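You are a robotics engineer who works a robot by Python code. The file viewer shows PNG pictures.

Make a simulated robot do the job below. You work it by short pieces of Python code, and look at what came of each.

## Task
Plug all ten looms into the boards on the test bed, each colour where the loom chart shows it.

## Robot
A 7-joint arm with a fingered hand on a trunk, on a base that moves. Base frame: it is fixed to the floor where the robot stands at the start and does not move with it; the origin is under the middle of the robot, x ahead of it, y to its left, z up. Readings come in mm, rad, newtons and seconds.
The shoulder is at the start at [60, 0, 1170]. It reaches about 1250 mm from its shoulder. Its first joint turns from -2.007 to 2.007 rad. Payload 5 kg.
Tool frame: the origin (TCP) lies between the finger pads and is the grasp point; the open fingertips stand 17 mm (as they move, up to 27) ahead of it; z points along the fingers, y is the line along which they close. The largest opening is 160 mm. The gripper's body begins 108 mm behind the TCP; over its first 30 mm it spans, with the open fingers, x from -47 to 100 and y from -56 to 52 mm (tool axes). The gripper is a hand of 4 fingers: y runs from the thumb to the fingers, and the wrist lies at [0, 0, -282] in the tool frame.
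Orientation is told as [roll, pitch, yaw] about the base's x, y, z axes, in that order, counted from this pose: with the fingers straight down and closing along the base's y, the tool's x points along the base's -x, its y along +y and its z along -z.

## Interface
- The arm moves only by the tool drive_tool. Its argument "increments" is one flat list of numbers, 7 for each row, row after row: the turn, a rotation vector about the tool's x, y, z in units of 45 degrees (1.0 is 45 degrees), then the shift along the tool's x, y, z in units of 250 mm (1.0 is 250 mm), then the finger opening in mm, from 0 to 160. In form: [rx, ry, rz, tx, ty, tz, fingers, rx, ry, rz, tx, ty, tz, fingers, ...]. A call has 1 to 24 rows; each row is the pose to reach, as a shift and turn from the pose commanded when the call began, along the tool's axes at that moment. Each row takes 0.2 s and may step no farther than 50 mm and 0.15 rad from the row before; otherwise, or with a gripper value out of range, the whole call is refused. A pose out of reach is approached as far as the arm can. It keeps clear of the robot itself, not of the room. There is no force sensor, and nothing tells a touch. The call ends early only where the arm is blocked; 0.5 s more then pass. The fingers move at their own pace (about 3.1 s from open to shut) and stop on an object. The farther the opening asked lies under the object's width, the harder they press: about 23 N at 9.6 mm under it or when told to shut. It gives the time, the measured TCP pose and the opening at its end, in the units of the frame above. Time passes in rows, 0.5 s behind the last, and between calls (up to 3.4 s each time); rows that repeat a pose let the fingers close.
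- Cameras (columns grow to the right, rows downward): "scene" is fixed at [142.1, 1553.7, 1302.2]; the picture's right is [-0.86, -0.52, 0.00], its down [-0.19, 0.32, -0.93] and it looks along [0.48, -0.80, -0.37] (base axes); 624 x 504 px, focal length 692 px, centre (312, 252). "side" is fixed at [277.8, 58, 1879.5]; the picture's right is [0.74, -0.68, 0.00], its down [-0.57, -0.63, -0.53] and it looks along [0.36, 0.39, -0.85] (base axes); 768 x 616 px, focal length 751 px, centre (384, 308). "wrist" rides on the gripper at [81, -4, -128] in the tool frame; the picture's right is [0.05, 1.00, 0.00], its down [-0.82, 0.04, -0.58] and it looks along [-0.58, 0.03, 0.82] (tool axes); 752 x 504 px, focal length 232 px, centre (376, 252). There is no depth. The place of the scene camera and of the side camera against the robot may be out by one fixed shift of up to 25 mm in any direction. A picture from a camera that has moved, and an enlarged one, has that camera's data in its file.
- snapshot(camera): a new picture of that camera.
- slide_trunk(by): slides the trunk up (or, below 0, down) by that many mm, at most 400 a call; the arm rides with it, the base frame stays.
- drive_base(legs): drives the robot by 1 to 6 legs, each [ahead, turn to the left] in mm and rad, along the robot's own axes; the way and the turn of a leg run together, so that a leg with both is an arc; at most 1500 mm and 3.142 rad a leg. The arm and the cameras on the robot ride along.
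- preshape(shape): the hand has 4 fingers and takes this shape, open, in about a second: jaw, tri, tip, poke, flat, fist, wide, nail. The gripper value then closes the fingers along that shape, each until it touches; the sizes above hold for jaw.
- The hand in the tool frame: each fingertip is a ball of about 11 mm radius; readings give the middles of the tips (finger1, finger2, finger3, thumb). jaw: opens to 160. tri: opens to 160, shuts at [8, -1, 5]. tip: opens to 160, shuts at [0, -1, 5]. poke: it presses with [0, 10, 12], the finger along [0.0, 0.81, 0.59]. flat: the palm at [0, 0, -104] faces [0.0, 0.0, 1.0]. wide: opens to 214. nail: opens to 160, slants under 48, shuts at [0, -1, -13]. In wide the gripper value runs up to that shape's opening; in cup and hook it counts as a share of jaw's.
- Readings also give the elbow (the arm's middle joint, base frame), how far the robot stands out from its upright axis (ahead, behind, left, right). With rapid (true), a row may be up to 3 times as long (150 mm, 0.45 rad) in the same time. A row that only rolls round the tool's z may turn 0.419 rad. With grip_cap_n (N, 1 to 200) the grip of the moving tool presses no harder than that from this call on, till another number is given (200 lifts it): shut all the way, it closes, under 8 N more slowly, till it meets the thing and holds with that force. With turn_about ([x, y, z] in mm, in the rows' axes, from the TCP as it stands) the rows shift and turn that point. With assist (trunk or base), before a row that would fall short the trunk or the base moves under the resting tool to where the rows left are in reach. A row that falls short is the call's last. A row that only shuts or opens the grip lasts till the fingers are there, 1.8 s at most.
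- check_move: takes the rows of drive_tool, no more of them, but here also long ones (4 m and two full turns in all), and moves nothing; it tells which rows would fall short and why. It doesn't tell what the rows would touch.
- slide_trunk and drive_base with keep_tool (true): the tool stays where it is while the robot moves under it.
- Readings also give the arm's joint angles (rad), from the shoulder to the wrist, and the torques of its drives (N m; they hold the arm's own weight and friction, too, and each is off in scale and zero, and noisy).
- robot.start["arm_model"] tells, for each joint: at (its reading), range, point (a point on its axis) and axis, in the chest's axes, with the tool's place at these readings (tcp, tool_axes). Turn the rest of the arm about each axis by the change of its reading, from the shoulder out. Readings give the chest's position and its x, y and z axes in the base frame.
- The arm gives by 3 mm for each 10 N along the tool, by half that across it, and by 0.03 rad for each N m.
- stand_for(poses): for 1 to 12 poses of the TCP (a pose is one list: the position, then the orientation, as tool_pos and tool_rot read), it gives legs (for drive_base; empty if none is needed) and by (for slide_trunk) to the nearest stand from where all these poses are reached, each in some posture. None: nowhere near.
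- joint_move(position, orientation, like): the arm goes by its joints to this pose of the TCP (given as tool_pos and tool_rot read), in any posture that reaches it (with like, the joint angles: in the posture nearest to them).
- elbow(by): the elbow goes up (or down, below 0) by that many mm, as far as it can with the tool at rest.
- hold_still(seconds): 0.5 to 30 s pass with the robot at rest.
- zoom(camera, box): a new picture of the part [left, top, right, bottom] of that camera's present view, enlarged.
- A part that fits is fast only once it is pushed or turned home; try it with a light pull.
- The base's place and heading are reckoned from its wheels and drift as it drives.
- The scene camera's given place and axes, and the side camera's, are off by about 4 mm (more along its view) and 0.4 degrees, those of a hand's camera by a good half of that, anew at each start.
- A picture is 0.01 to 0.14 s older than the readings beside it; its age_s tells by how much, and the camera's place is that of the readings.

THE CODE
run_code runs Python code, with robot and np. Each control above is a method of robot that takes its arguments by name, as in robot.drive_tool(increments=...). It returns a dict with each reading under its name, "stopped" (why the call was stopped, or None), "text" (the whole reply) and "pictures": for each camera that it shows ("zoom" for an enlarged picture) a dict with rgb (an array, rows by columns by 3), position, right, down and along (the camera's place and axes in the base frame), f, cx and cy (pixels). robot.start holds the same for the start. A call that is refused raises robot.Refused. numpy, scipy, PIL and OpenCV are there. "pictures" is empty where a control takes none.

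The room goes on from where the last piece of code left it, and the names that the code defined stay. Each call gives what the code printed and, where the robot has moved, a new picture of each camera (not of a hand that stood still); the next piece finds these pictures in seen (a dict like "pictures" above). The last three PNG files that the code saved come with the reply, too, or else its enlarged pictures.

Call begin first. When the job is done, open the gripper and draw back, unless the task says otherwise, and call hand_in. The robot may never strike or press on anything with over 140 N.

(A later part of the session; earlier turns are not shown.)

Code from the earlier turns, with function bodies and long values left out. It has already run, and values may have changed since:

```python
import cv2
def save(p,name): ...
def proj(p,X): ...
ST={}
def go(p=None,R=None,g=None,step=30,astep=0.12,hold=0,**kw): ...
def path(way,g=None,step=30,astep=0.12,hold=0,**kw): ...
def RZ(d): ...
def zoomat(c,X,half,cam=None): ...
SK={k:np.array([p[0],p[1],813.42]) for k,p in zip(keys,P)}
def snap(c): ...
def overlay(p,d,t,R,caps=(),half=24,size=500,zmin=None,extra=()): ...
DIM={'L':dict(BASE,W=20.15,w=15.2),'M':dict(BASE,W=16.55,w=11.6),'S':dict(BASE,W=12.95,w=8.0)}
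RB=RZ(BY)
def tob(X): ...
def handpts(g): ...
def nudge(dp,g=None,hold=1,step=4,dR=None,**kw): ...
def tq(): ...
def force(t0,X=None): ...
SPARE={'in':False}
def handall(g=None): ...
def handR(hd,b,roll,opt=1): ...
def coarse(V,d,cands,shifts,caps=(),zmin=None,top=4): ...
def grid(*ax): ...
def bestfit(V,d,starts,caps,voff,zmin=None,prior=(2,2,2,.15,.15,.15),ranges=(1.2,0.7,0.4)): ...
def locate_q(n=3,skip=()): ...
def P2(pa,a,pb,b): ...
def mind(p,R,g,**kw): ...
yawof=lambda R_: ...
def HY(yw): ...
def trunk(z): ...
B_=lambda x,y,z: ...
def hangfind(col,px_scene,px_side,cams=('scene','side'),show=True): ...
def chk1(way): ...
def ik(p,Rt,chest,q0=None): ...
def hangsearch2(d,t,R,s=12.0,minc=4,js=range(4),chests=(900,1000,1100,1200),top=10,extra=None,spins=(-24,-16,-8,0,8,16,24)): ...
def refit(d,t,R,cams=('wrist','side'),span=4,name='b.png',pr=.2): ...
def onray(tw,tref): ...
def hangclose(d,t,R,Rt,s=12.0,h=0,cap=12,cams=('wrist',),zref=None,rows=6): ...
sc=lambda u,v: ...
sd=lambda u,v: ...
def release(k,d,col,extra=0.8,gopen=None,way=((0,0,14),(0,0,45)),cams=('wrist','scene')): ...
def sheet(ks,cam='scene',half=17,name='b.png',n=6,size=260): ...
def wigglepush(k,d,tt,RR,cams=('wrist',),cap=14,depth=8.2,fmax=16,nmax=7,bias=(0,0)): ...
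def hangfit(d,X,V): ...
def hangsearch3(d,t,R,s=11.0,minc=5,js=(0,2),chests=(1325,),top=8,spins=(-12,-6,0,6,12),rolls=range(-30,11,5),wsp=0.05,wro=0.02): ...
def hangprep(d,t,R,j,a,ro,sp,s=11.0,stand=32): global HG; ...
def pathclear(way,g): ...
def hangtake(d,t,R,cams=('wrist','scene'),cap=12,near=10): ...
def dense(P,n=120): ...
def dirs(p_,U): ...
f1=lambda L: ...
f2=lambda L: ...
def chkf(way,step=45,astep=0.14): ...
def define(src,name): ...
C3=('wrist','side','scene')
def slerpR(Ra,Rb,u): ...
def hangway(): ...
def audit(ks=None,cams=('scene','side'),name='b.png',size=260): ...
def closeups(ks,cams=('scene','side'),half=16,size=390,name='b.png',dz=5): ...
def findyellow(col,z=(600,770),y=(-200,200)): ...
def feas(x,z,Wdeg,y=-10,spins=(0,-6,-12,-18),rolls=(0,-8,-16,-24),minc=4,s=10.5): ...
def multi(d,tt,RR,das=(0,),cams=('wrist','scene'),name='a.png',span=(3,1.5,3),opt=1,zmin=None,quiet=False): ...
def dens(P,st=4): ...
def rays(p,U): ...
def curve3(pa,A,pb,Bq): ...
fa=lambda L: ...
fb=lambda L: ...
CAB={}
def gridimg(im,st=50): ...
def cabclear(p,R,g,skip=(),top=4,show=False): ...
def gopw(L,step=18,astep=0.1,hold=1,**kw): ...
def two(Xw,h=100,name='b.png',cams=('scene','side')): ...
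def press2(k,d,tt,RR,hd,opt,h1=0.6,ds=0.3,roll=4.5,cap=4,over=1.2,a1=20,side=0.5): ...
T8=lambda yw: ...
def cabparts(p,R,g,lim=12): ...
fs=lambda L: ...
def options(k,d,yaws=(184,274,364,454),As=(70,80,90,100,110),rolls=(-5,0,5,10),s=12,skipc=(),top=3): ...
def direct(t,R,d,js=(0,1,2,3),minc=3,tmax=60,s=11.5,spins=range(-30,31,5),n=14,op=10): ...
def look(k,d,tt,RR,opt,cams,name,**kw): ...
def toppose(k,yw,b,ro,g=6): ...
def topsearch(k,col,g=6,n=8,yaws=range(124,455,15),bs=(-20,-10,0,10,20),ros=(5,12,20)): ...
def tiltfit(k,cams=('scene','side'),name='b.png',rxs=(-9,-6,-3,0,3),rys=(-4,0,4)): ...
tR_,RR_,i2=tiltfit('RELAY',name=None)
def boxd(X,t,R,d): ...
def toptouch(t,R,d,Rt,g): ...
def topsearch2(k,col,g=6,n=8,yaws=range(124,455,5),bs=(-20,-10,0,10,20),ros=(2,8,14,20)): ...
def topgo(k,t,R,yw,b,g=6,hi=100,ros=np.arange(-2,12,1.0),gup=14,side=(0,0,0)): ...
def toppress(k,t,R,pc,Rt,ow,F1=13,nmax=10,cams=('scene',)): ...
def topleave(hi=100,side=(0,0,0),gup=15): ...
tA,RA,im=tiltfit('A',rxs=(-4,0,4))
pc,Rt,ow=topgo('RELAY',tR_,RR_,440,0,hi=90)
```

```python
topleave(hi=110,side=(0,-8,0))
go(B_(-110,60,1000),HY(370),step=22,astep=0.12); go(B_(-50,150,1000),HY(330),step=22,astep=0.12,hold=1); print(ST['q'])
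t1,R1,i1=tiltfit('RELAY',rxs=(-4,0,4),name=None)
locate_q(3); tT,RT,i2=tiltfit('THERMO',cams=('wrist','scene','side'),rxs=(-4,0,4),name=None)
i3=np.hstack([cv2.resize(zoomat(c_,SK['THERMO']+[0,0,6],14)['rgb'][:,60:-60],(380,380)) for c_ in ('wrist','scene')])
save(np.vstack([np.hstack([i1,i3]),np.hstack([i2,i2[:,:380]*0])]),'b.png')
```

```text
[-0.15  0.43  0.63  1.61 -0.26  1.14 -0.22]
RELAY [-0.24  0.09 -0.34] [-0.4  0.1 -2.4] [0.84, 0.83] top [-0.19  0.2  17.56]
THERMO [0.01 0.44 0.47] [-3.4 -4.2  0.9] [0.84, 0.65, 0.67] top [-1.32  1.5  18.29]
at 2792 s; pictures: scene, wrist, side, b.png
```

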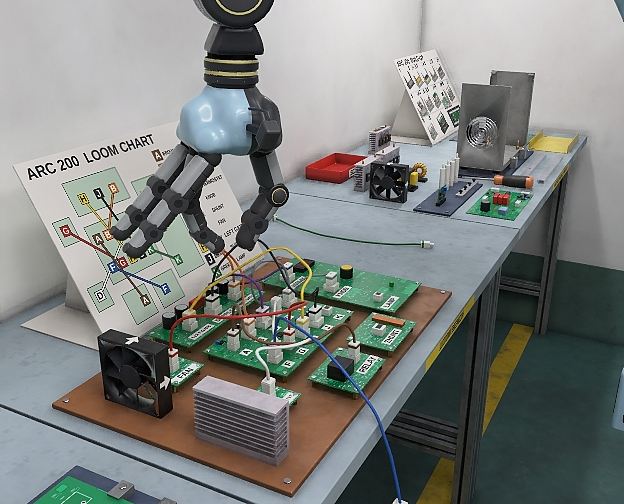

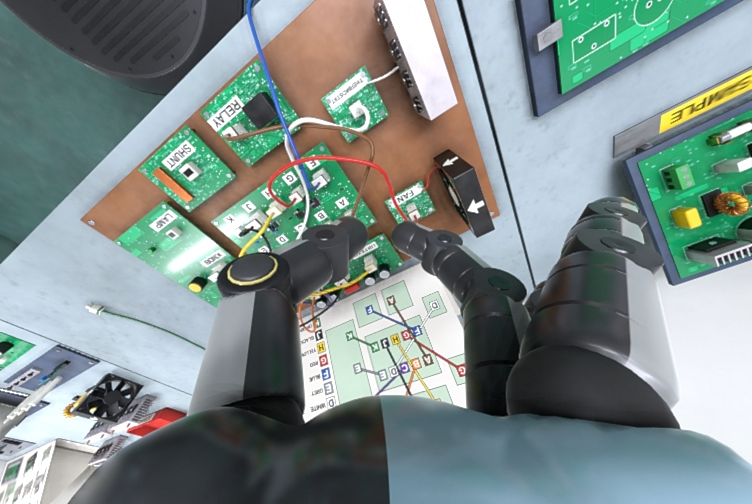

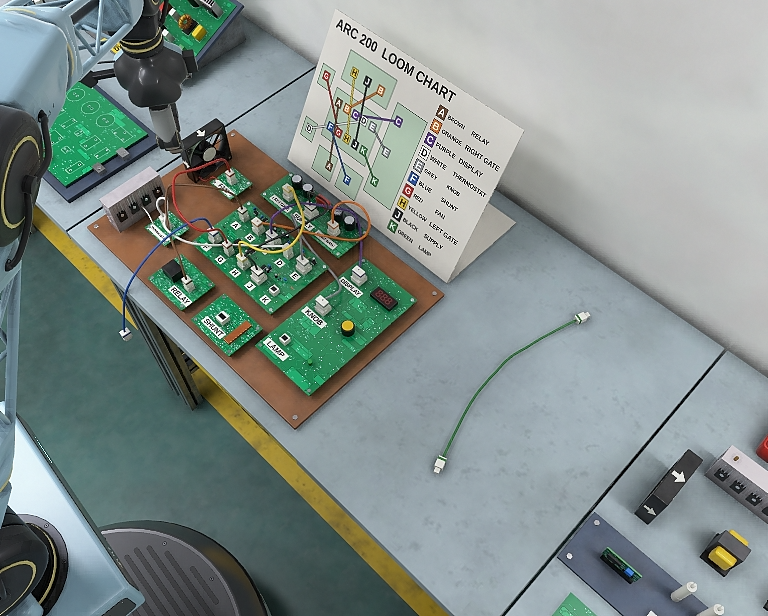

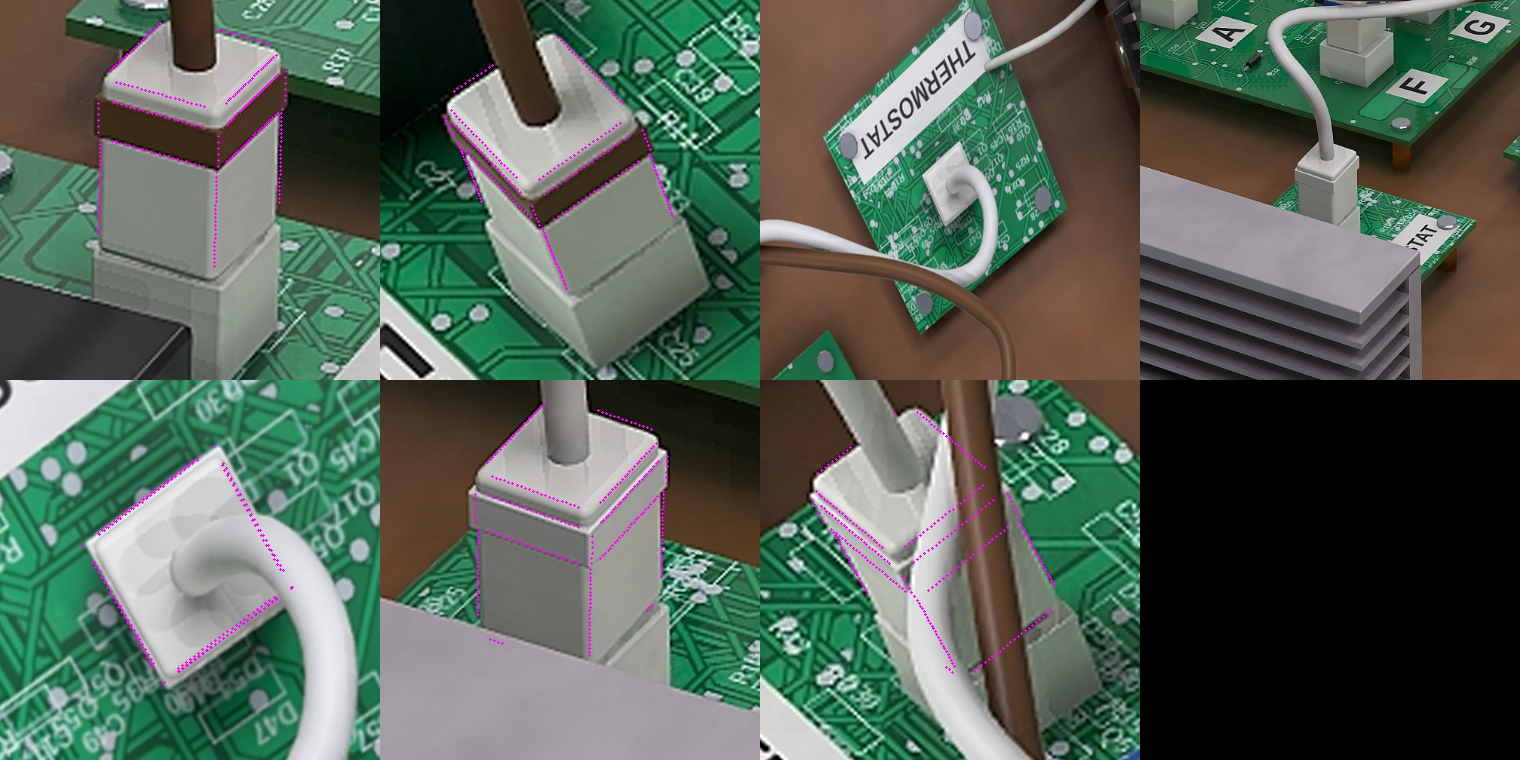

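```python
pa=zoomat('side',B_(-100,130,850),95); pb=zoomat('scene',B_(-100,130,850),95)
save(gridimg(pa['rgb']),'a.png'); save(gridimg(pb['rgb']),'c.png')
im=pa['rgb'].copy()
for k in ('white','brown','red','blue'):
    for u in proj(pa,CAB[k][:,:3]): cv2.circle(im,(int(u[0]),int(u[1])),1,(0,255,255),-1)
im2=pb['rgb'].copy()
for k in ('white','brown','red','blue'):
    for u in proj(pb,CAB[k][:,:3]): cv2.circle(im2,(int(u[0]),int(u[1])),1,(0,255,255),-1)
save(np.hstack([im,np.vstack([im2,np.zeros((112,624,3),np.uint8)])]),'b.png')
```

```text
at 2792 s; pictures: a.png, c.png, b.png
```

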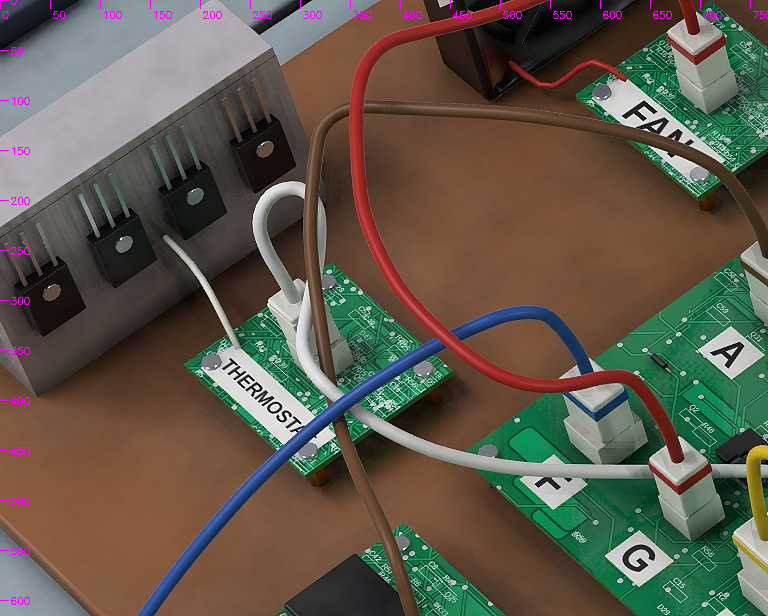

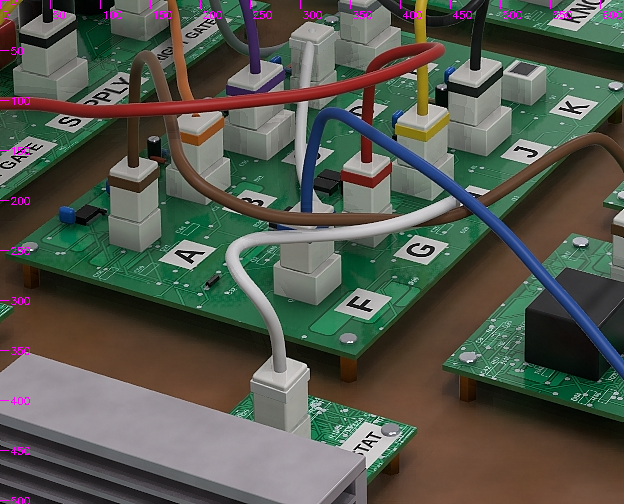

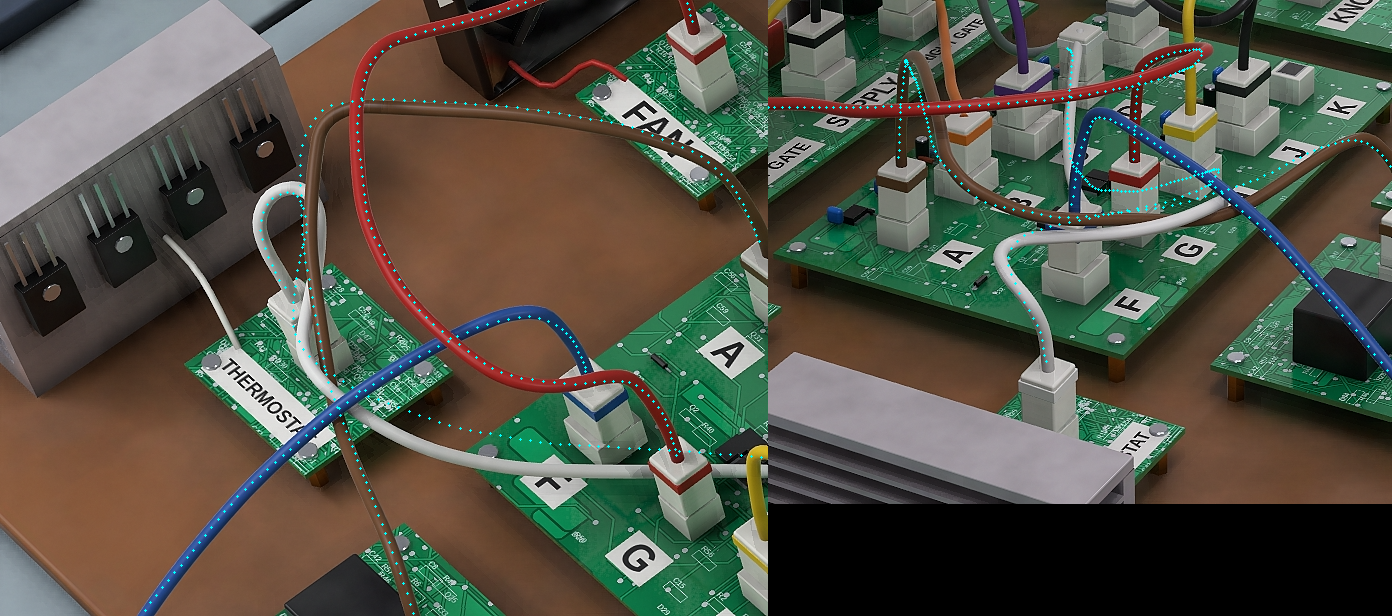

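```python
k='THERMO'; own=CAB['white'].copy(); CAB['white']=own[np.linalg.norm(own[:,:3]-SK[k],axis=1)>44]; res=[]
for yw in range(130,455,10):
    for b in range(-40,41,10):
        for ro in (-10,2,14):
            p,Rt=toppose(k,yw,b,ro); ms=[]
            for sp_ in (True,False):
                SPARE['in']=sp_; ms.append(mind(p,Rt,6,skip=('p'+k,'s'+k))); ms.append(cabclear(p,Rt,6)[0][:3])
                if min(m[0] for m in ms)<0: break
            m0=min(m[0] for m in ms)
            if m0<0: continue
            best=None
            for nm,u in (('z',-Rt[:,2]),('+x',Rt[:,0]*0.8+[0,0,0.6]),('-x',-Rt[:,0]*0.8+[0,0,0.6])):
                u=u/np.linalg.norm(u); mm=min(min(mind(p+u*s_,Rt,12,skip=('p'+k,'s'+k))[0],cabclear(p+u*s_,Rt,12)[0][0]) for s_ in (12,25,40,60))
                if best is None or mm>best[0]: best=(mm,nm)
            res.append((min(m0,best[0]),m0,best,yw,b,ro,sorted(ms)[:2]))
CAB['white']=own; SPARE['in']=False; res.sort(key=lambda r:-r[0])
for r in res[:16]: print(r)
```

```text
(4.4, 4.5, (4.4, '-x'), 130, 0, 14, [(4.5, 'white', 'fmid'), (4.5, 'white', 'fmid')])
(2.5, 2.8, (2.5, '-x'), 130, 10, 2, [(2.8, 'white', 'tj'), (2.8, 'white', 'tj')])
(2.5, 7.5, (2.5, '-x'), 130, 10, 14, [(7.5, 'white', 'ttip'), (7.5, 'white', 'ttip')])
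(2.0, 2.0, (2.8, '+x'), 300, -10, 14, [(2.0, 'fan', 'spn30'), (2.5, 'brown', 'fmid')])
(1.6, 2.8, (1.6, '-x'), 130, 0, 2, [(2.8, 'white', 'tj'), (2.8, 'white', 'tj')])
(1.3, 5.5, (1.3, 'z'), 130, 20, 14, [(5.5, 'hs', 'tprox'), (5.5, 'hs', 'tprox')])
(1.3, 7.1, (1.3, 'z'), 450, 40, 14, [(7.1, 'hs', 'sp-30'), (11.2, 'white', 'ftip')])
(1.0, 1.1, (1.0, 'z'), 130, 40, 2, [(1.1, 'blue', 'sp-30'), (4.2, 'white', 'ttip')])
(1.0, 6.3, (1.0, 'z'), 450, 20, 14, [(6.3, 'red', 'tprox'), (6.3, 'red', 'tprox')])
(0.9, 0.9, (1.0, '-x'), 130, -10, 2, [(0.9, 'relay', 'spn30'), (0.9, 'white', 'fmid')])
(0.8, 1.2, (0.8, '+x'), 310, 0, 14, [(1.2, 'brown', 'fmid'), (1.2, 'brown', 'fmid')])
(0.5, 11.2, (0.5, 'z'), 450, 30, 14, [(11.2, 'white', 'ftip'), (11.2, 'white', 'ftip')])
(-0.5, 5.5, (-0.5, 'z'), 450, 30, 2, [(5.5, 'white', 'tj'), (5.5, 'white', 'tj')])
(-0.6, 2.2, (-0.6, 'z'), 430, -40, 14, [(2.2, 'blue', 'tprox'), (2.2, 'blue', 'tprox')])
(-1.1, 1.9, (-1.1, 'z'), 440, 30, 14, [(1.9, 'hs', 'sp-30'), (8.1, 'red', 'tprox')])
(-2.1, 3.4, (-2.1, '-x'), 450, 20, 2, [(3.4, 'red', 'tprox'), (3.4, 'red', 'tprox')])
at 2792 s; pictures: none, as the robot has not moved
```

```python
d=DIM['S']; Rt=handR(450,29,9,1); SPARE['in']=False
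def toptouch2(t,R,d,Rt,g):
    best=None
    for dy in np.arange(-3,3.1,0.25):
        P,r,N=handpts(g); p0,_=toptouch(t,R,d,Rt,g); p0=p0+Rt[:,1]*dy; out=[]
        for m in (np.isin(N,('ftip','fnail')),np.isin(N,('ttip','tnail'))):
            for z in np.arange(14,0,-0.2):
                if (boxd(p0+[0,0,z]+P[m]@Rt.T,t,R,d)-r[m]).min()<0: break
            out.append(z)
        if best is None or abs(out[0]-out[1]+0.4)<best[0]: best=(abs(out[0]-out[1]+0.4),dy,out,p0+[0,0,max(out)])
    print(best[1:3]); return best[3]
pc=toptouch2(tT,RT,d,Rt,7); print(tob(pc))
for sp_ in (True,False): SPARE['in']=sp_; print(mind(pc-[0,0,3],Rt,7,skip=('pTHERMO','sTHERMO')),cabparts(pc-[0,0,3],Rt,7,lim=10))
offs=[(0,50,130),(0,40,70),(0,28,35),(0,16,14),(0,5,6),(0,0,4)]
for o in offs: print(o,mind(pc+RB@np.array(o,float),Rt,16,skip=('pTHERMO','sTHERMO')),cabparts(pc+RB@np.array(o,float),Rt,16,lim=7))
way=[(B_(-100,190,1010),handR(400,10,4,1))]+[(pc+RB@np.array(o,float),Rt) for o in offs]; print(chk1(way),pathclear(way[:-1],16))
```

```text
(np.float64(-1.5), [np.float64(6.200000000000028), np.float64(6.400000000000027)])
[-107.97  168.71  842.2 ]
(7.1, 'hs', 'sp-30') [(-0.0, 'white', 'ftip', (-110, 168, 835)), (3.6, 'white', 'ttip', (-110, 168, 835))]
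(14.4, 'thb', 'tnail') [(-0.0, 'white', 'ftip', (-110, 168, 835)), (3.6, 'white', 'ttip', (-110, 168, 835))]
(0, 50, 130) (92.4, 'hs', 'tnail') []
(0, 40, 70) (38.5, 'hs', 'tnail') []
(0, 28, 35) (21.9, 'hs', 'tj') []
(0, 16, 14) (21.3, 'hs', 'tj') []
(0, 5, 6) (22.7, 'thb', 'tnail') [(4.0, 'white', 'ftip', (-110, 171, 844))]
(0, 0, 4) (20.7, 'thb', 'tnail') [(4.5, 'white', 'ftip', (-110, 170, 841))]
every row is in reach (5.5, 'pTHERMO', 'ttip')
at 2792 s; pictures: scene, wrist, side
```

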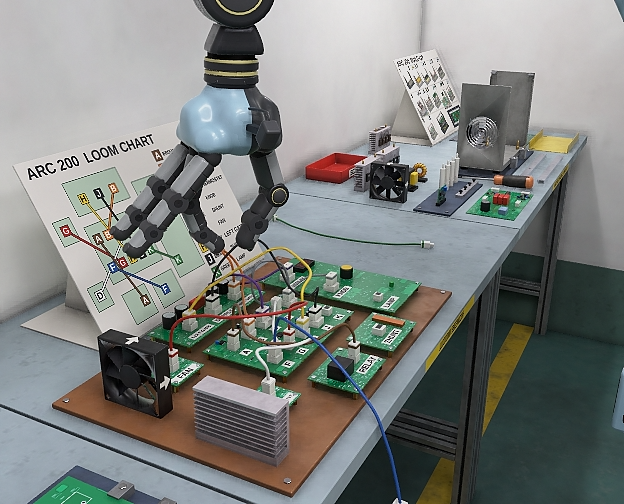

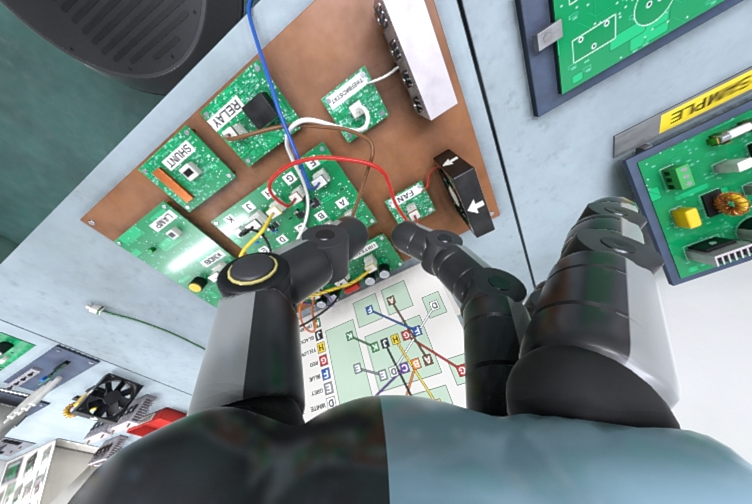

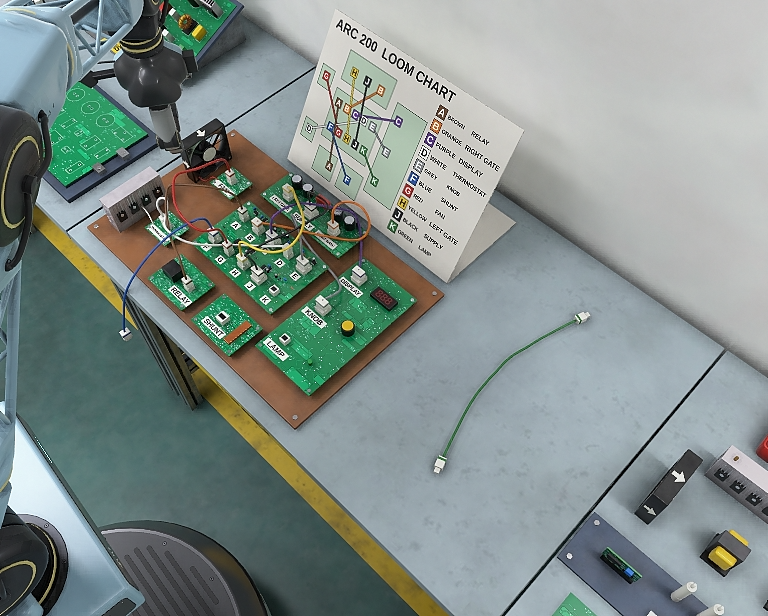

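```python
path(way[:2],g=16,step=20,astep=0.12); print(ST['q']); path(way[2:5],step=9,hold=1)
fx=locate_q(3,skip=('THERMO',)); w=snap('wrist'); ow=w['tp']-ST['p']; print(fx,ow)
path([(p_-ow,R_) for p_,R_ in way[5:]],step=4,hold=1); nudge([0,0,0],g=8,hold=3)
fx=locate_q(3,skip=('THERMO',)); w=snap('wrist'); ow=w['tp']-ST['p']; print(fx,ow,ST['r']['fingertips'])
save(np.hstack([cv2.resize(zoomat(c_,SK['THERMO']+[0,0,22],26)['rgb'],(520,420)) for c_ in C3]),'b.png')
```

```text
[-0.35  0.86  0.95  1.26 -0.7   1.88 -1.93]
False [-0.54  1.05  0.4 ]
False [-0.67 -0.13 -0.22] [[29.8, 115.3, -7.2], [-0.6, 11.3, 6.8], [-28.9, 113.2, -6.1], [-0.3, -15.2, 3.9]]
at 2803 s; pictures: scene, wrist, side, b.png
```

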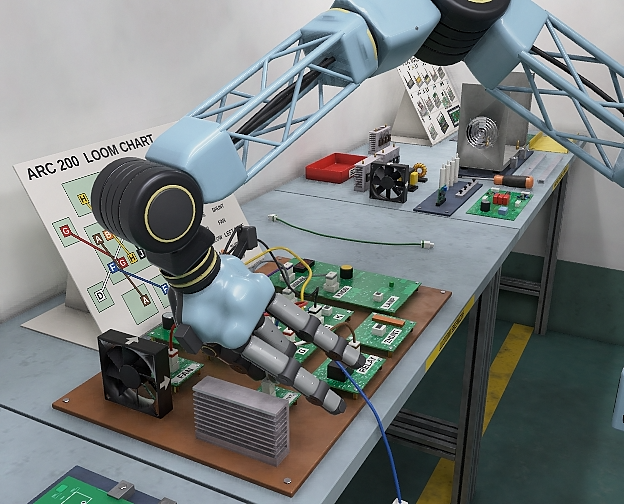

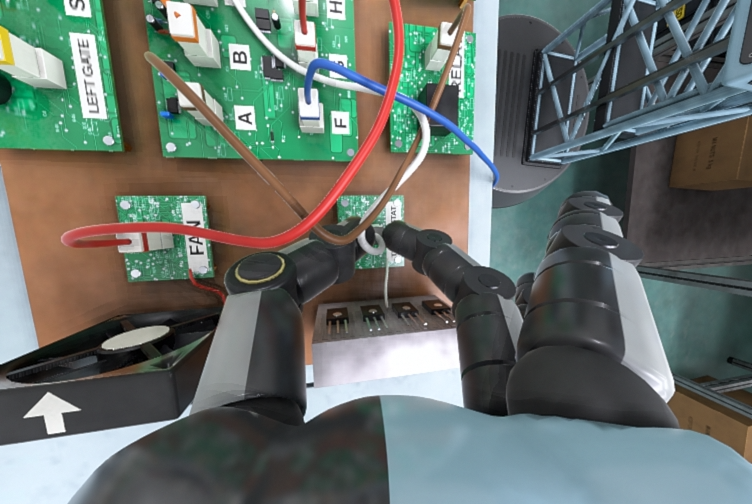

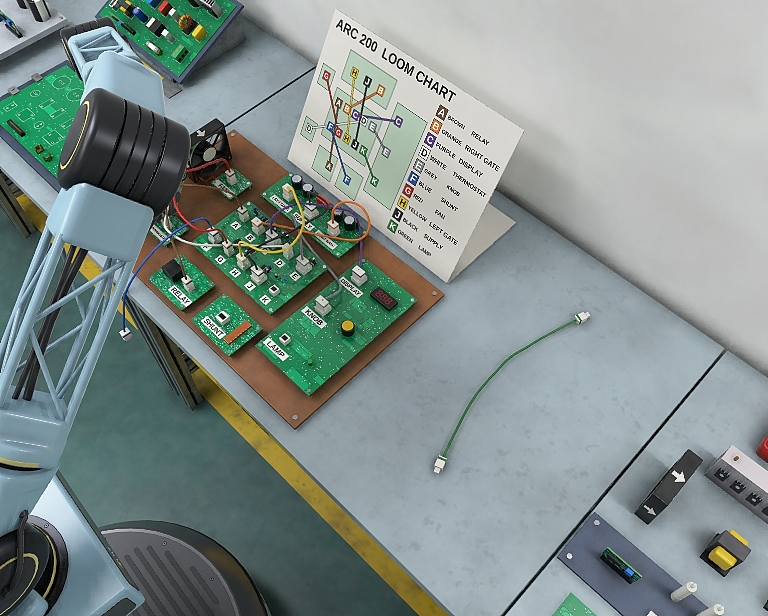

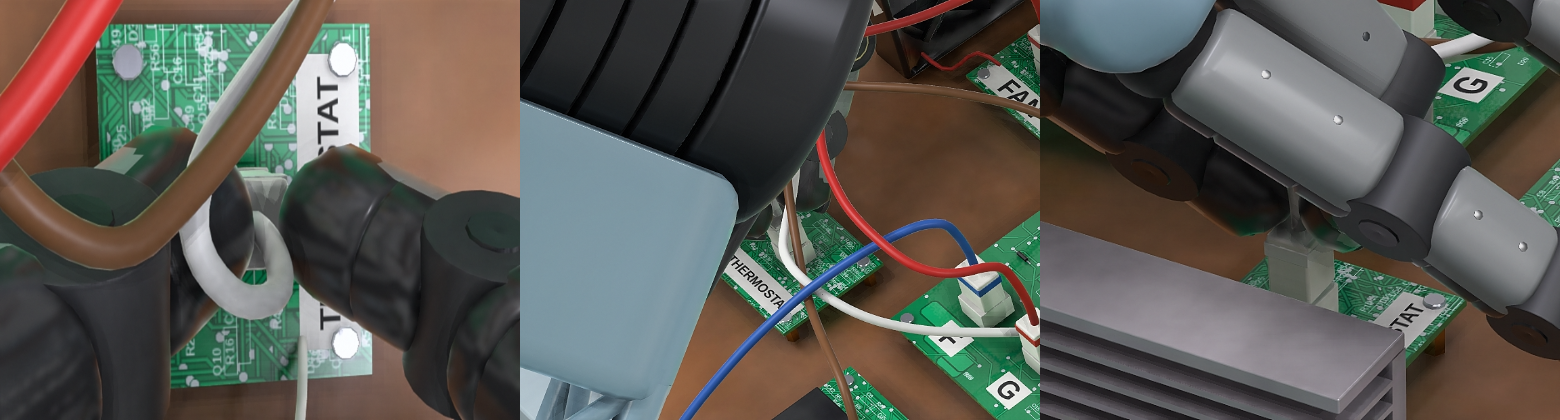

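```python
toppress('THERMO',tT,RT,pc,Rt,ow,F1=11.5)
nudge([0,0,2.5],step=1.5,hold=1); nudge([0,0,0],g=16,hold=3); t0=tq()
path([(p_-ow,R_) for p_,R_ in way[::-1][:4]],step=5,hold=1); print(force(t0).round(1))
path(way[::-1][4:],step=16,hold=0); go(B_(-50,150,1000),HY(340),step=22,astep=0.12,hold=1); print(ST['q'])
locate_q(3); tT,RT,i2=tiltfit('THERMO',cams=('wrist','scene','side'),rxs=(-4,0,4),name='a.png')
```

```text
0 F [ 0.1 -0.  -0.2] u 0 g 8.3 tips 30.9 spare 123.5
1 F [0.3 0.6 0.5] u 0 g 8.7 tips 31.6 spare 123.5
2 F [-0.7 -0.5  1.5] u 0 g 7.7 tips 32.0 spare 123.5
3 F [ 0.1 -0.2  3.1] u 0 g 7.7 tips 32.7 spare 123.5
4 F [0.4 0.6 1.4] u 0.5 g 10.3 tips 33.2 spare 123.5
5 F [-0.5  0.1  0. ] u 0.5 g 9.1 tips 33.2 spare 107.5
6 F [ 0.3 -0.3  2.9] u 0.5 g 9.8 tips 31.5 spare 104.5
7 F [-0.1  1.1  4. ] u 1 g 9.6 tips 31.5 spare 106.3
8 F [-1.   1.2  4.2] u 1 g 9.9 tips 31.5 spare 105.3
9 F [-1.2 -0.9  3.3] u 1 g 9.8 tips 31.5 spare 102.9
[-0.3 -0.1 -0.4]
[-0.12  0.45  0.68  1.6  -0.28  1.16 -0.38]
THERMO [ 0.35 -0.55 -0.  ] [-3.5 -0.4 -1.1] [0.74, 0.72, 0.55] top [ 0.25  0.55 17.86]
at 2826 s; pictures: scene, wrist, side, b.png, a.png
```

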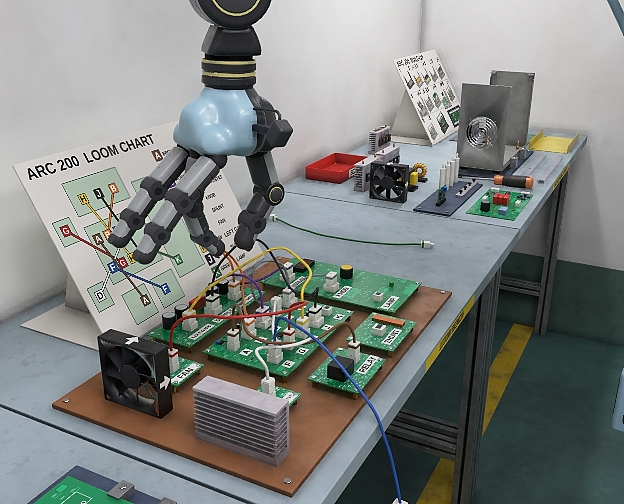

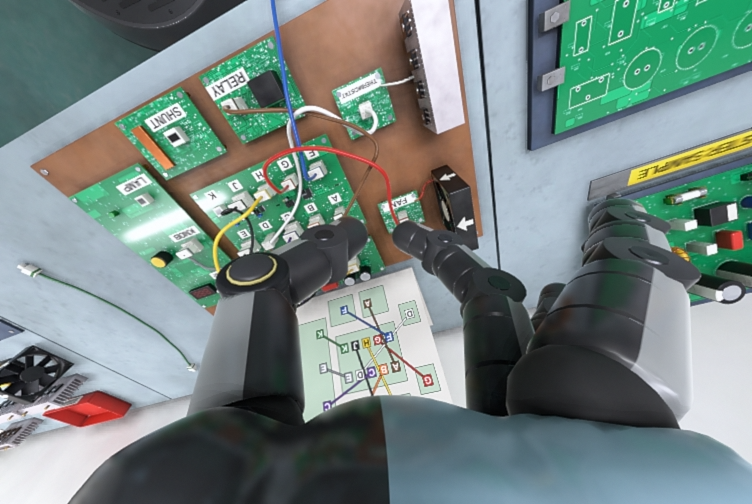

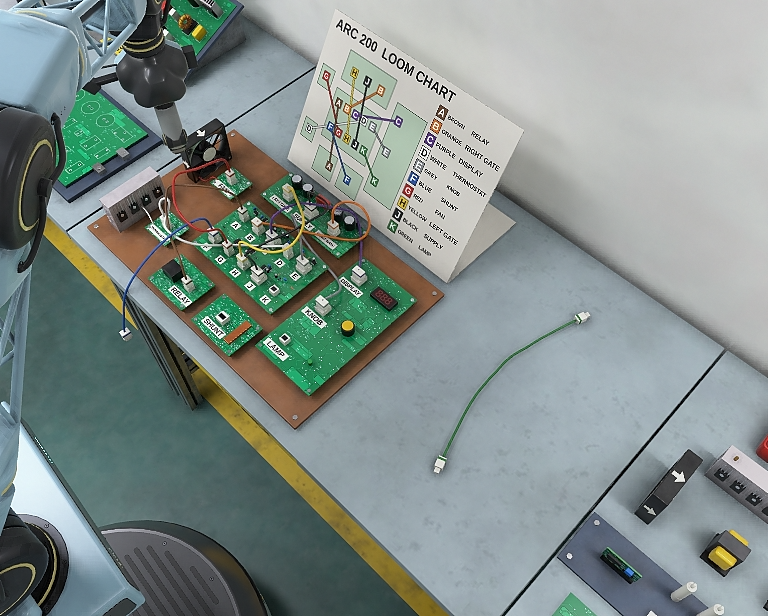

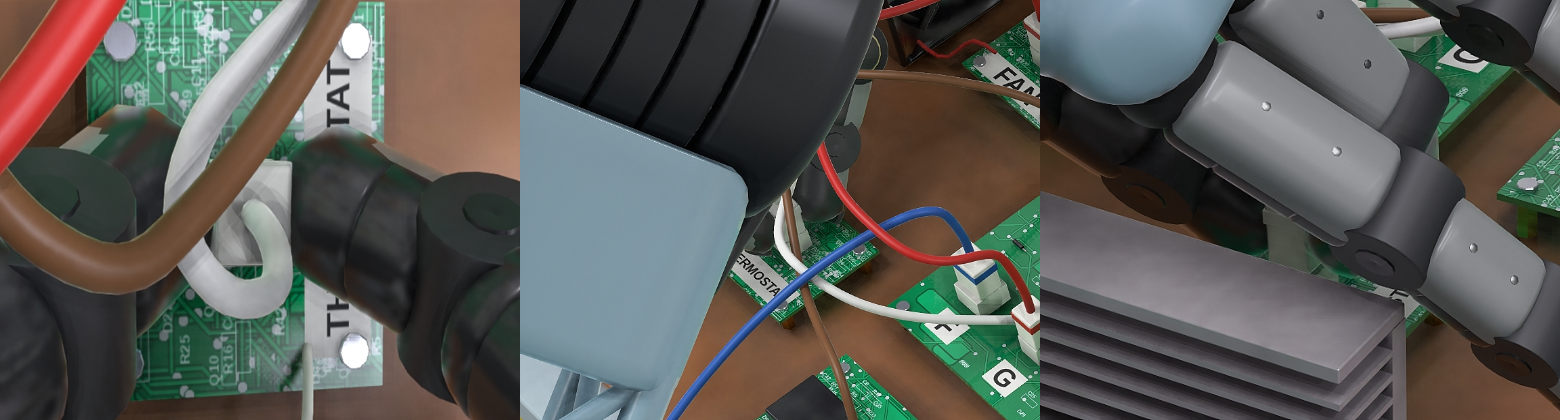

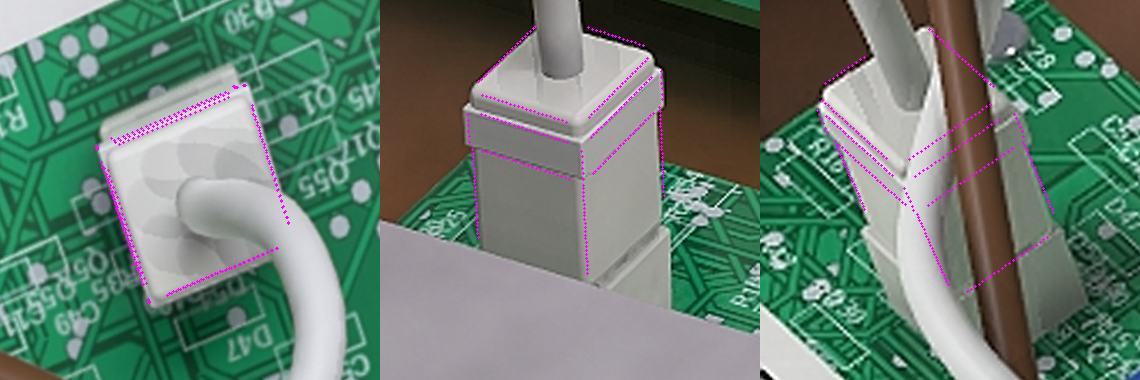

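```python
d=DIM['M']; X,V=hangfind('blue',(399,499),(126,334)); print(tob(X))
t,R=hangfit(d,X,V); print((RB.T@R).round(2))
o=hangsearch3(d,t,R,js=(0,2),spins=(-18,-12,-6,0,6,12,18),top=10)
```

```text
[-273.99  120.29  678.18]
[-273.99  120.29  678.18]
bed [-276.74  118.7   670.18] heading 25 slant 89 roll -64 [0.21, 0.83]
W axis at 179
[[ 0.01 -1.    0.09]
 [ 0.    0.09  1.  ]
 [-1.   -0.01  0.01]]
(64.2, 0, 'w', 120, -30, 18, 'yaw 431 tilt 40', (5.4, 'table', 'tprox')) [(1325, [-1.33, 1.52, -0.2, 2.17, 0.4, -1.04, -1.61])]
at 2826 s; pictures: b.png, a.png
```

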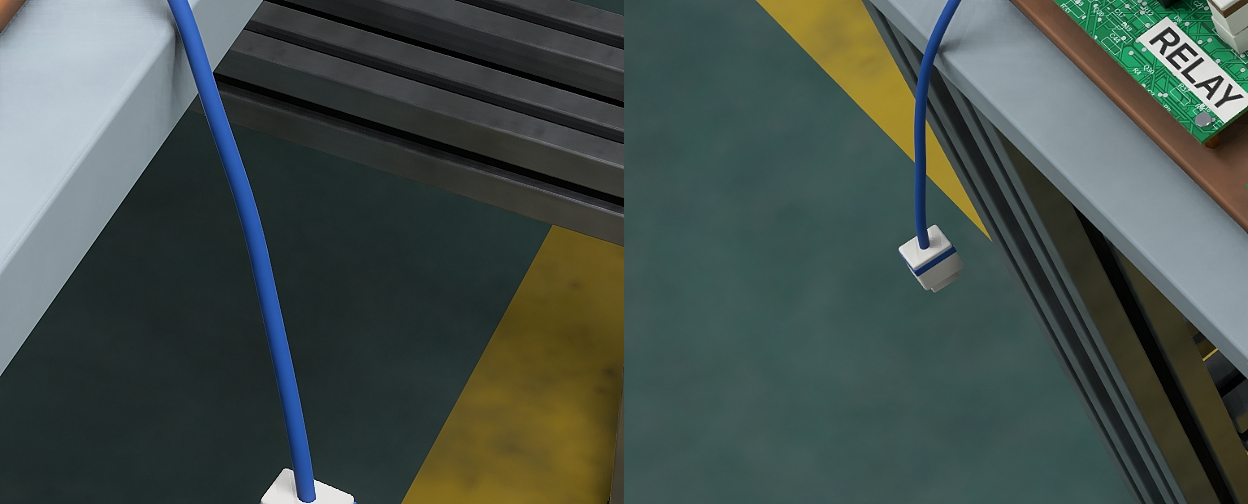

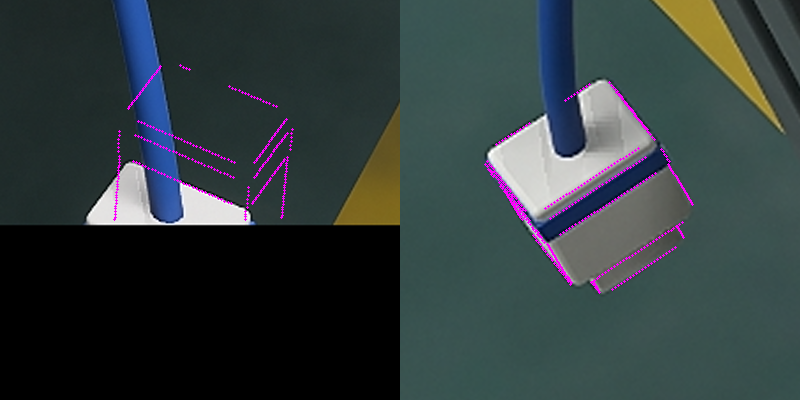

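```python
Bk=P2(V[0],(307,498),V[1],((924-624)*768/624,245*616/504)); print(tob(Bk))
Q=np.array(R); cands=[(Bk+[0,0,-17.9],RZ(sp)@Q) for sp in (-8,-4,0,4,8)]
st=coarse(V[1:],d,cands,grid((1,.5),(1,.5),(0.5,.5)),handall(),top=2)
t,R,q,OF=bestfit(V[1:],d,st,handall(),[0.05],prior=(.5,.5,.5,.1,.1,.1),ranges=(1.2,0.7,0.4)); print(tob(t),(RB.T@R).round(2),q)
save(np.hstack([overlay(p_,d,t,R,size=400,half=24) for p_ in V]),'a.png')
o=hangsearch3(d,t,R,js=(1,3),spins=(-18,-12,-6,0,6,12,18),top=24)
```

```text
[-275.27  125.94  678.05]
[-275.4   125.53  660.17] [[ 0.   -1.    0.09]
 [ 0.    0.09  1.  ]
 [-1.   -0.    0.  ]] [0.8]
(10.0, 3, 't', 80, 0, 0, 'yaw 179 tilt 11', (9.1, 'table', 'spp30')) [(1325, [-1.14, 1.32, -0.19, 2.0, -0.03, -0.22, 2.71])]
(10.5, 3, 't', 80, -5, 0, 'yaw 179 tilt 10', (8.6, 'table', 'spp30')) [(1325, [-1.11, 1.33, -0.2, 2.04, -0.15, -0.35, 2.8])]
(10.5, 3, 't', 80, 5, 0, 'yaw 179 tilt 13', (9.5, 'table', 'palm25')) [(1325, [-1.17, 1.33, -0.2, 1.96, 0.28, -0.09, 2.43])]
(11.8, 3, 't', 80, 0, 6, 'yaw 173 tilt 11', (10.6, 'table', 'palm25')) [(1325, [-1.14, 1.32, -0.19, 1.99, -0.02, -0.18, 2.81])]
(12.0, 3, 't', 80, -10, 0, 'yaw 179 tilt 12', (8.5, 'table', 'spp30')) [(1325, [-1.08, 1.34, -0.2, 2.08, -0.21, -0.48, 2.83])]
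(12.3, 3, 't', 80, 5, 6, 'yaw 173 tilt 13', (5.8, 'table', 'palm25')) [(1325, [-1.17, 1.33, -0.2, 1.94, 0.31, -0.05, 2.5])]
(13.8, 3, 't', 80, -10, 6, 'yaw 173 tilt 12', (11.5, 'relb', 'cam')) [(1325, [-1.1, 1.34, -0.2, 2.07, -0.17, -0.46, 2.9])]
(14.5, 3, 't', 80, -15, 0, 'yaw 179 tilt 16', (8.6, 'table', 'spp30')) [(1325, [-1.05, 1.36, -0.2, 2.11, -0.26, -0.61, 2.83])]
(16.3, 3, 't', 80, -15, 6, 'yaw 173 tilt 16', (11.3, 'relb', 'cam')) [(1325, [-1.07, 1.36, -0.2, 2.11, -0.21, -0.59, 2.91])]
(16.7, 1, 't', 95, -15, -12, 'yaw 371 tilt 13', (6.2, 'table', 'spp-30')) [(1325, [-1.16, 1.33, -0.21, 1.92, 0.21, 0.01, -0.87])]
(16.8, 1, 't', 105, 0, -6, 'yaw 365 tilt 15', (9.8, 'table', 'spp-30')) [(1325, [-1.15, 1.35, -0.2, 2.08, 0.01, -0.47, -0.56])]
(16.8, 3, 't', 75, 0, -6, 'yaw 185 tilt 15', (6.5, 'table', 'spp30')) [(1325, [-1.19, 1.34, -0.2, 2.04, 0.2, -0.32, 2.44])]
(17.2, 1, 't', 100, 0, -12, 'yaw 371 tilt 11', (12.2, 'table', 'palm-25')) [(1325, [-1.09, 1.33, -0.2, 2.06, -0.23, -0.41, -0.5])]
(17.2, 3, 't', 80, 0, 12, 'yaw 167 tilt 11', (8.1, 'table', 'palm25')) [(1325, [-1.14, 1.32, -0.19, 1.98, -0.02, -0.15, 2.91])]
(17.3, 1, 't', 105, -5, -6, 'yaw 365 tilt 15', (8.1, 'table', 'spp-30')) [(1325, [-1.18, 1.34, -0.2, 2.04, 0.16, -0.35, -0.67])]
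(17.3, 1, 't', 105, 5, -6, 'yaw 365 tilt 17', (10.8, 'table', 'sp-30')) [(1325, [-1.11, 1.36, -0.2, 2.11, -0.09, -0.59, -0.51])]
(17.3, 3, 't', 75, 5, -6, 'yaw 185 tilt 17', (7.3, 'table', 'sp30')) [(1325, [-1.22, 1.34, -0.2, 1.99, 0.5, -0.22, 2.18])]
(17.7, 1, 't', 100, -5, -12, 'yaw 371 tilt 10', (12.0, 'table', 'spp-30')) [(1325, [-1.13, 1.33, -0.2, 2.03, -0.1, -0.3, -0.58])]
(17.7, 1, 't', 100, 5, -12, 'yaw 371 tilt 13', (8.0, 'table', 'palm-25')) [(1325, [-1.05, 1.34, -0.2, 2.09, -0.32, -0.53, -0.47])]
(18.0, 3, 't', 80, -20, 0, 'yaw 179 tilt 20', (7.6, 'relb', 'cam')) [(1325, [-1.02, 1.38, -0.2, 2.13, -0.31, -0.73, 2.83])]
(18.8, 1, 't', 105, -10, -6, 'yaw 365 tilt 17', (8.0, 'table', 'spp-30')) [(1325, [-1.21, 1.34, -0.2, 2.0, 0.42, -0.24, -0.89])]
(18.8, 1, 't', 105, 10, -6, 'yaw 365 tilt 20', (10.9, 'table', 'sp-30')) [(1325, [-1.07, 1.38, -0.2, 2.13, -0.17, -0.71, -0.48])]
(18.8, 3, 't', 75, 10, -6, 'yaw 185 tilt 20', (7.2, 'table', 'sp30')) [(1325, [-1.25, 1.35, -0.21, 1.94, 1.16, -0.15, 1.55])]
(19.2, 1, 't', 100, -10, -12, 'yaw 371 tilt 12', (11.9, 'table', 'spp-30')) [(1325, [-1.16, 1.33, -0.2, 1.99, 0.13, -0.19, -0.77])]
at 2826 s; pictures: a.png
```

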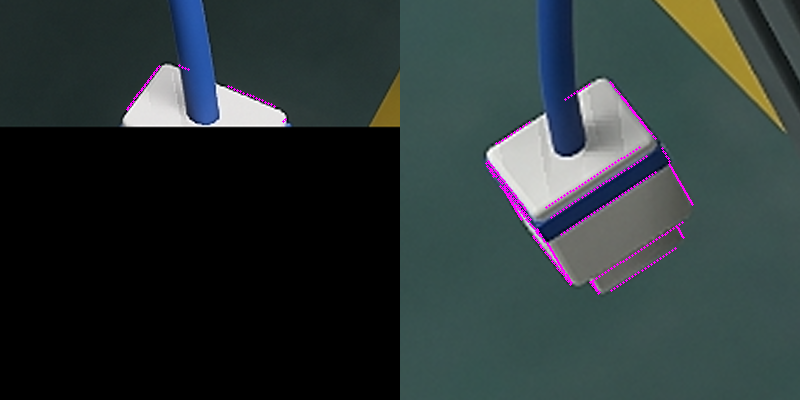

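```python
path([(B_(-110,0,1000),HY(355)),(B_(-200,-110,960),HY(371)),(B_(-215,-130,930),HY(371))],g=23,step=25,hold=1); print(ST['q'])
trunk(1200); trunk(1330)
HG=hangprep(d,t,R,1,100,0,-10,s=12.0); p,Rt,back=HG['p'],HG['Rt'],HG['back']
CAB['blue']=dens(np.vstack([CAB['blue'][:,:3],[B_(-255,122,740),Bk]]),3); CAB['blue']=np.c_[CAB['blue'],np.zeros(len(CAB['blue']))]
way=[(B_(-300,-40,890),HY(371)),(B_(-320,90,840),slerpR(HY(371),Rt,0.5)),(p+back*45+[0,0,70],Rt),(p+back*30,Rt)]; g_=HG['dd']['W']+12
print(chk1(way),pathclear(way,g_)); print([cabclear(p_,R_,g_)[0] for p_,R_ in way+[(p+back*10,Rt),(p,Rt)]])
```

```text
[ 0.42 -0.02  0.64  2.29  0.07  0.86 -1.61]
trunk None 1200.9 [ 0.14  0.45  0.41  2.44 -0.43  0.31 -1.15]
trunk None 1327.7 [-0.16  0.73  0.07  2.4  -0.38  0.01 -1.19]
[(9.4, 'table', 'spp-30'), (11.7, 'table', 'sp-30')]
back [-1.   -0.09  0.  ] yaw 368.7845252069921
every row is in reach (38.5, 'table', 'palm-25')
[(112.9, 'blue', 'sp-30', (-205, 114, 819)), (86.2, 'blue', 'fnail', (-236, 119, 783)), (52.1, 'blue', 'ttip', (-259, 122, 725)), (26.2, 'blue', 'ttip', (-274, 125, 680)), (13.5, 'blue', 'ftip', (-274, 125, 680)), (11.1, 'blue', 'ftip', (-274, 125, 680))]
at 2836 s; pictures: scene, wrist, side
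```

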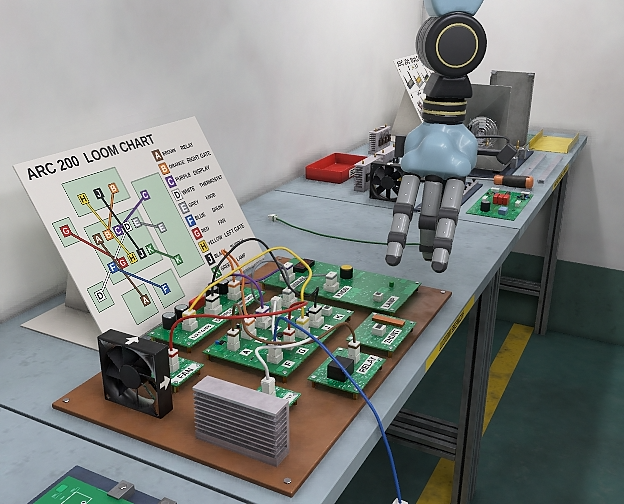

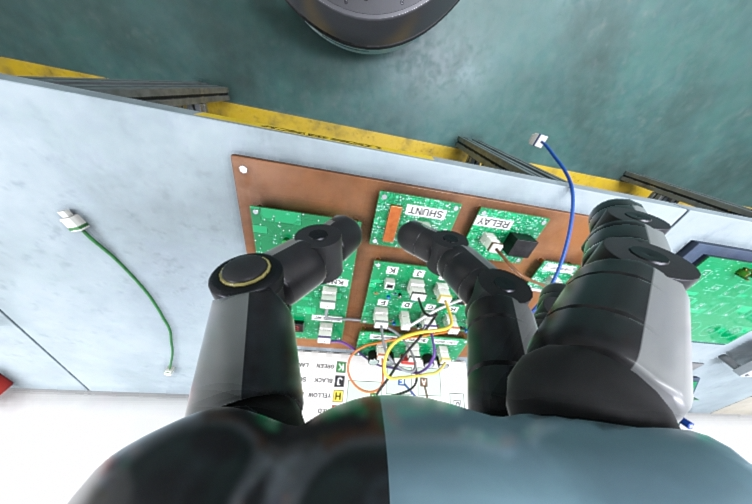

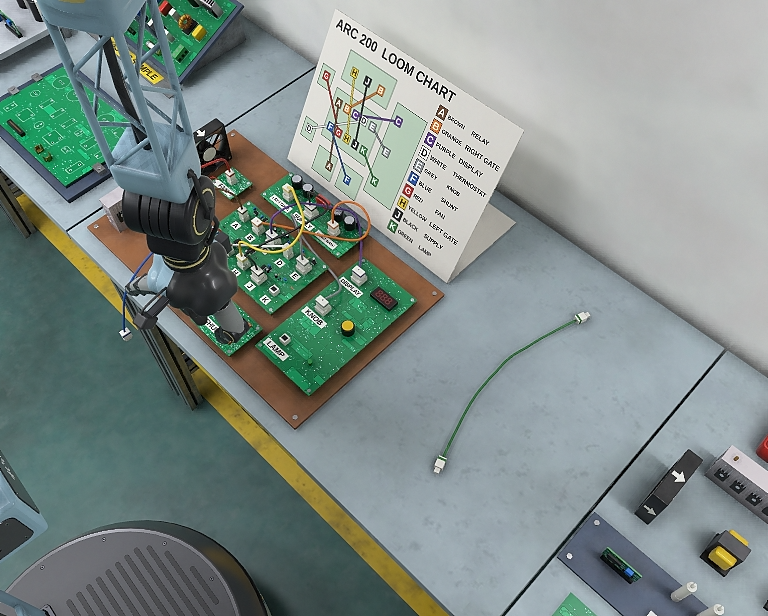

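```python
import inspect
print(tob(ST['p']),yawof(ST['R']),ST['g'],tob(t),tob(HG['p']))
path(way[:3],g=g_,step=22,astep=0.1,hold=1)
print(tob(ST['p']),ST['r']['joints'] if 'joints' in ST['r'] else ST['r'].keys())
```

```text
[-214.78 -129.93  928.7 ] 371.2872685640772 23 [-275.4   125.53  660.17] [-276.29  125.17  677.08]
[-320.45  120.9   747.7 ] dict_keys(['stopped', 'text', 'time', 'tool_pos', 'tool_rot', 'grip_width', 'shape', 'fingertips', 'joint angles', 'joint torques', 'elbow', "joints allow a turn about the tool's z of", 'trunk travel left (down, up)', 'robot x, y, heading', 'stands out', 'chest position', 'chest axes', 'pictures'])
at 2840 s; pictures: scene, wrist, side
```

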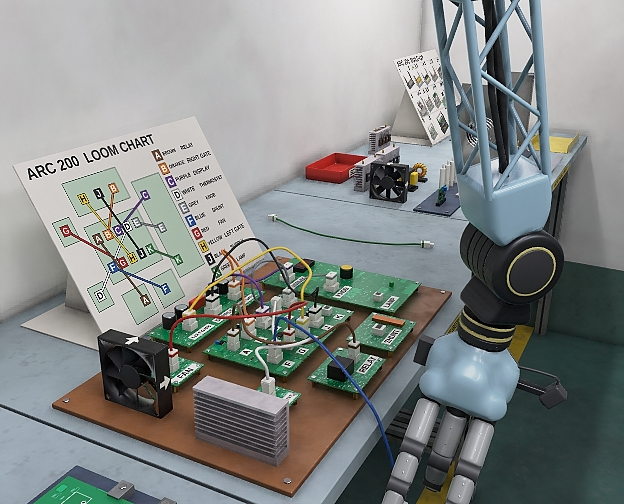

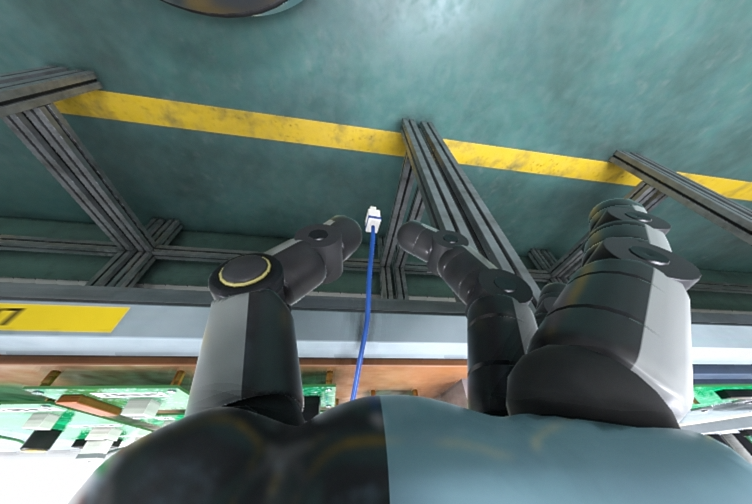

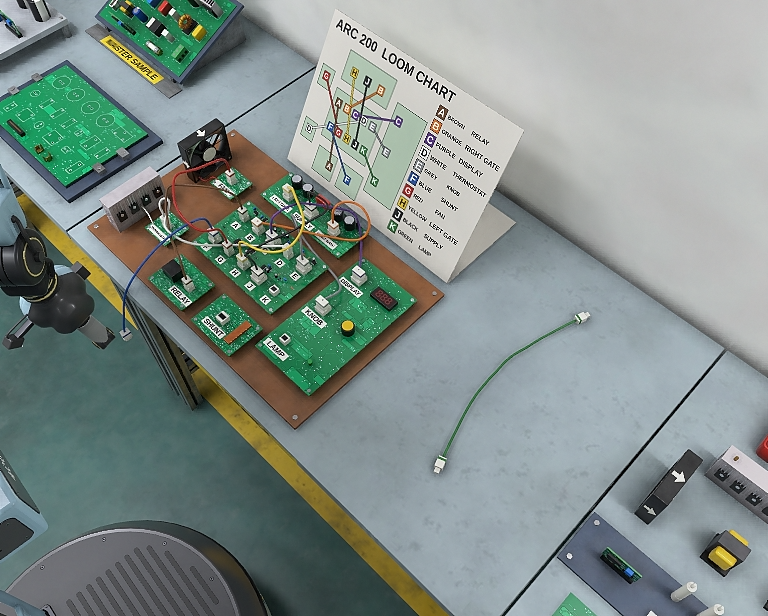

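```python
go(*way[3],step=14,hold=3)
t2,R2,of,q=refit(d,t,R,cams=('wrist','side'),name='a.png')
print(tob(t2),(R2.T@RB).round(2))
```

```text
moved [-0.08 -1.01  1.46] [0.87, 0.73] [-1.3   0.41  0.48] turn [ 0.4  0.3 -0.1]
[-275.54  124.52  661.63] [[ 0.   -0.   -1.  ]
 [-1.    0.09 -0.  ]
 [ 0.09  1.   -0.  ]]
at 2842 s; pictures: scene, wrist, side, a.png
```

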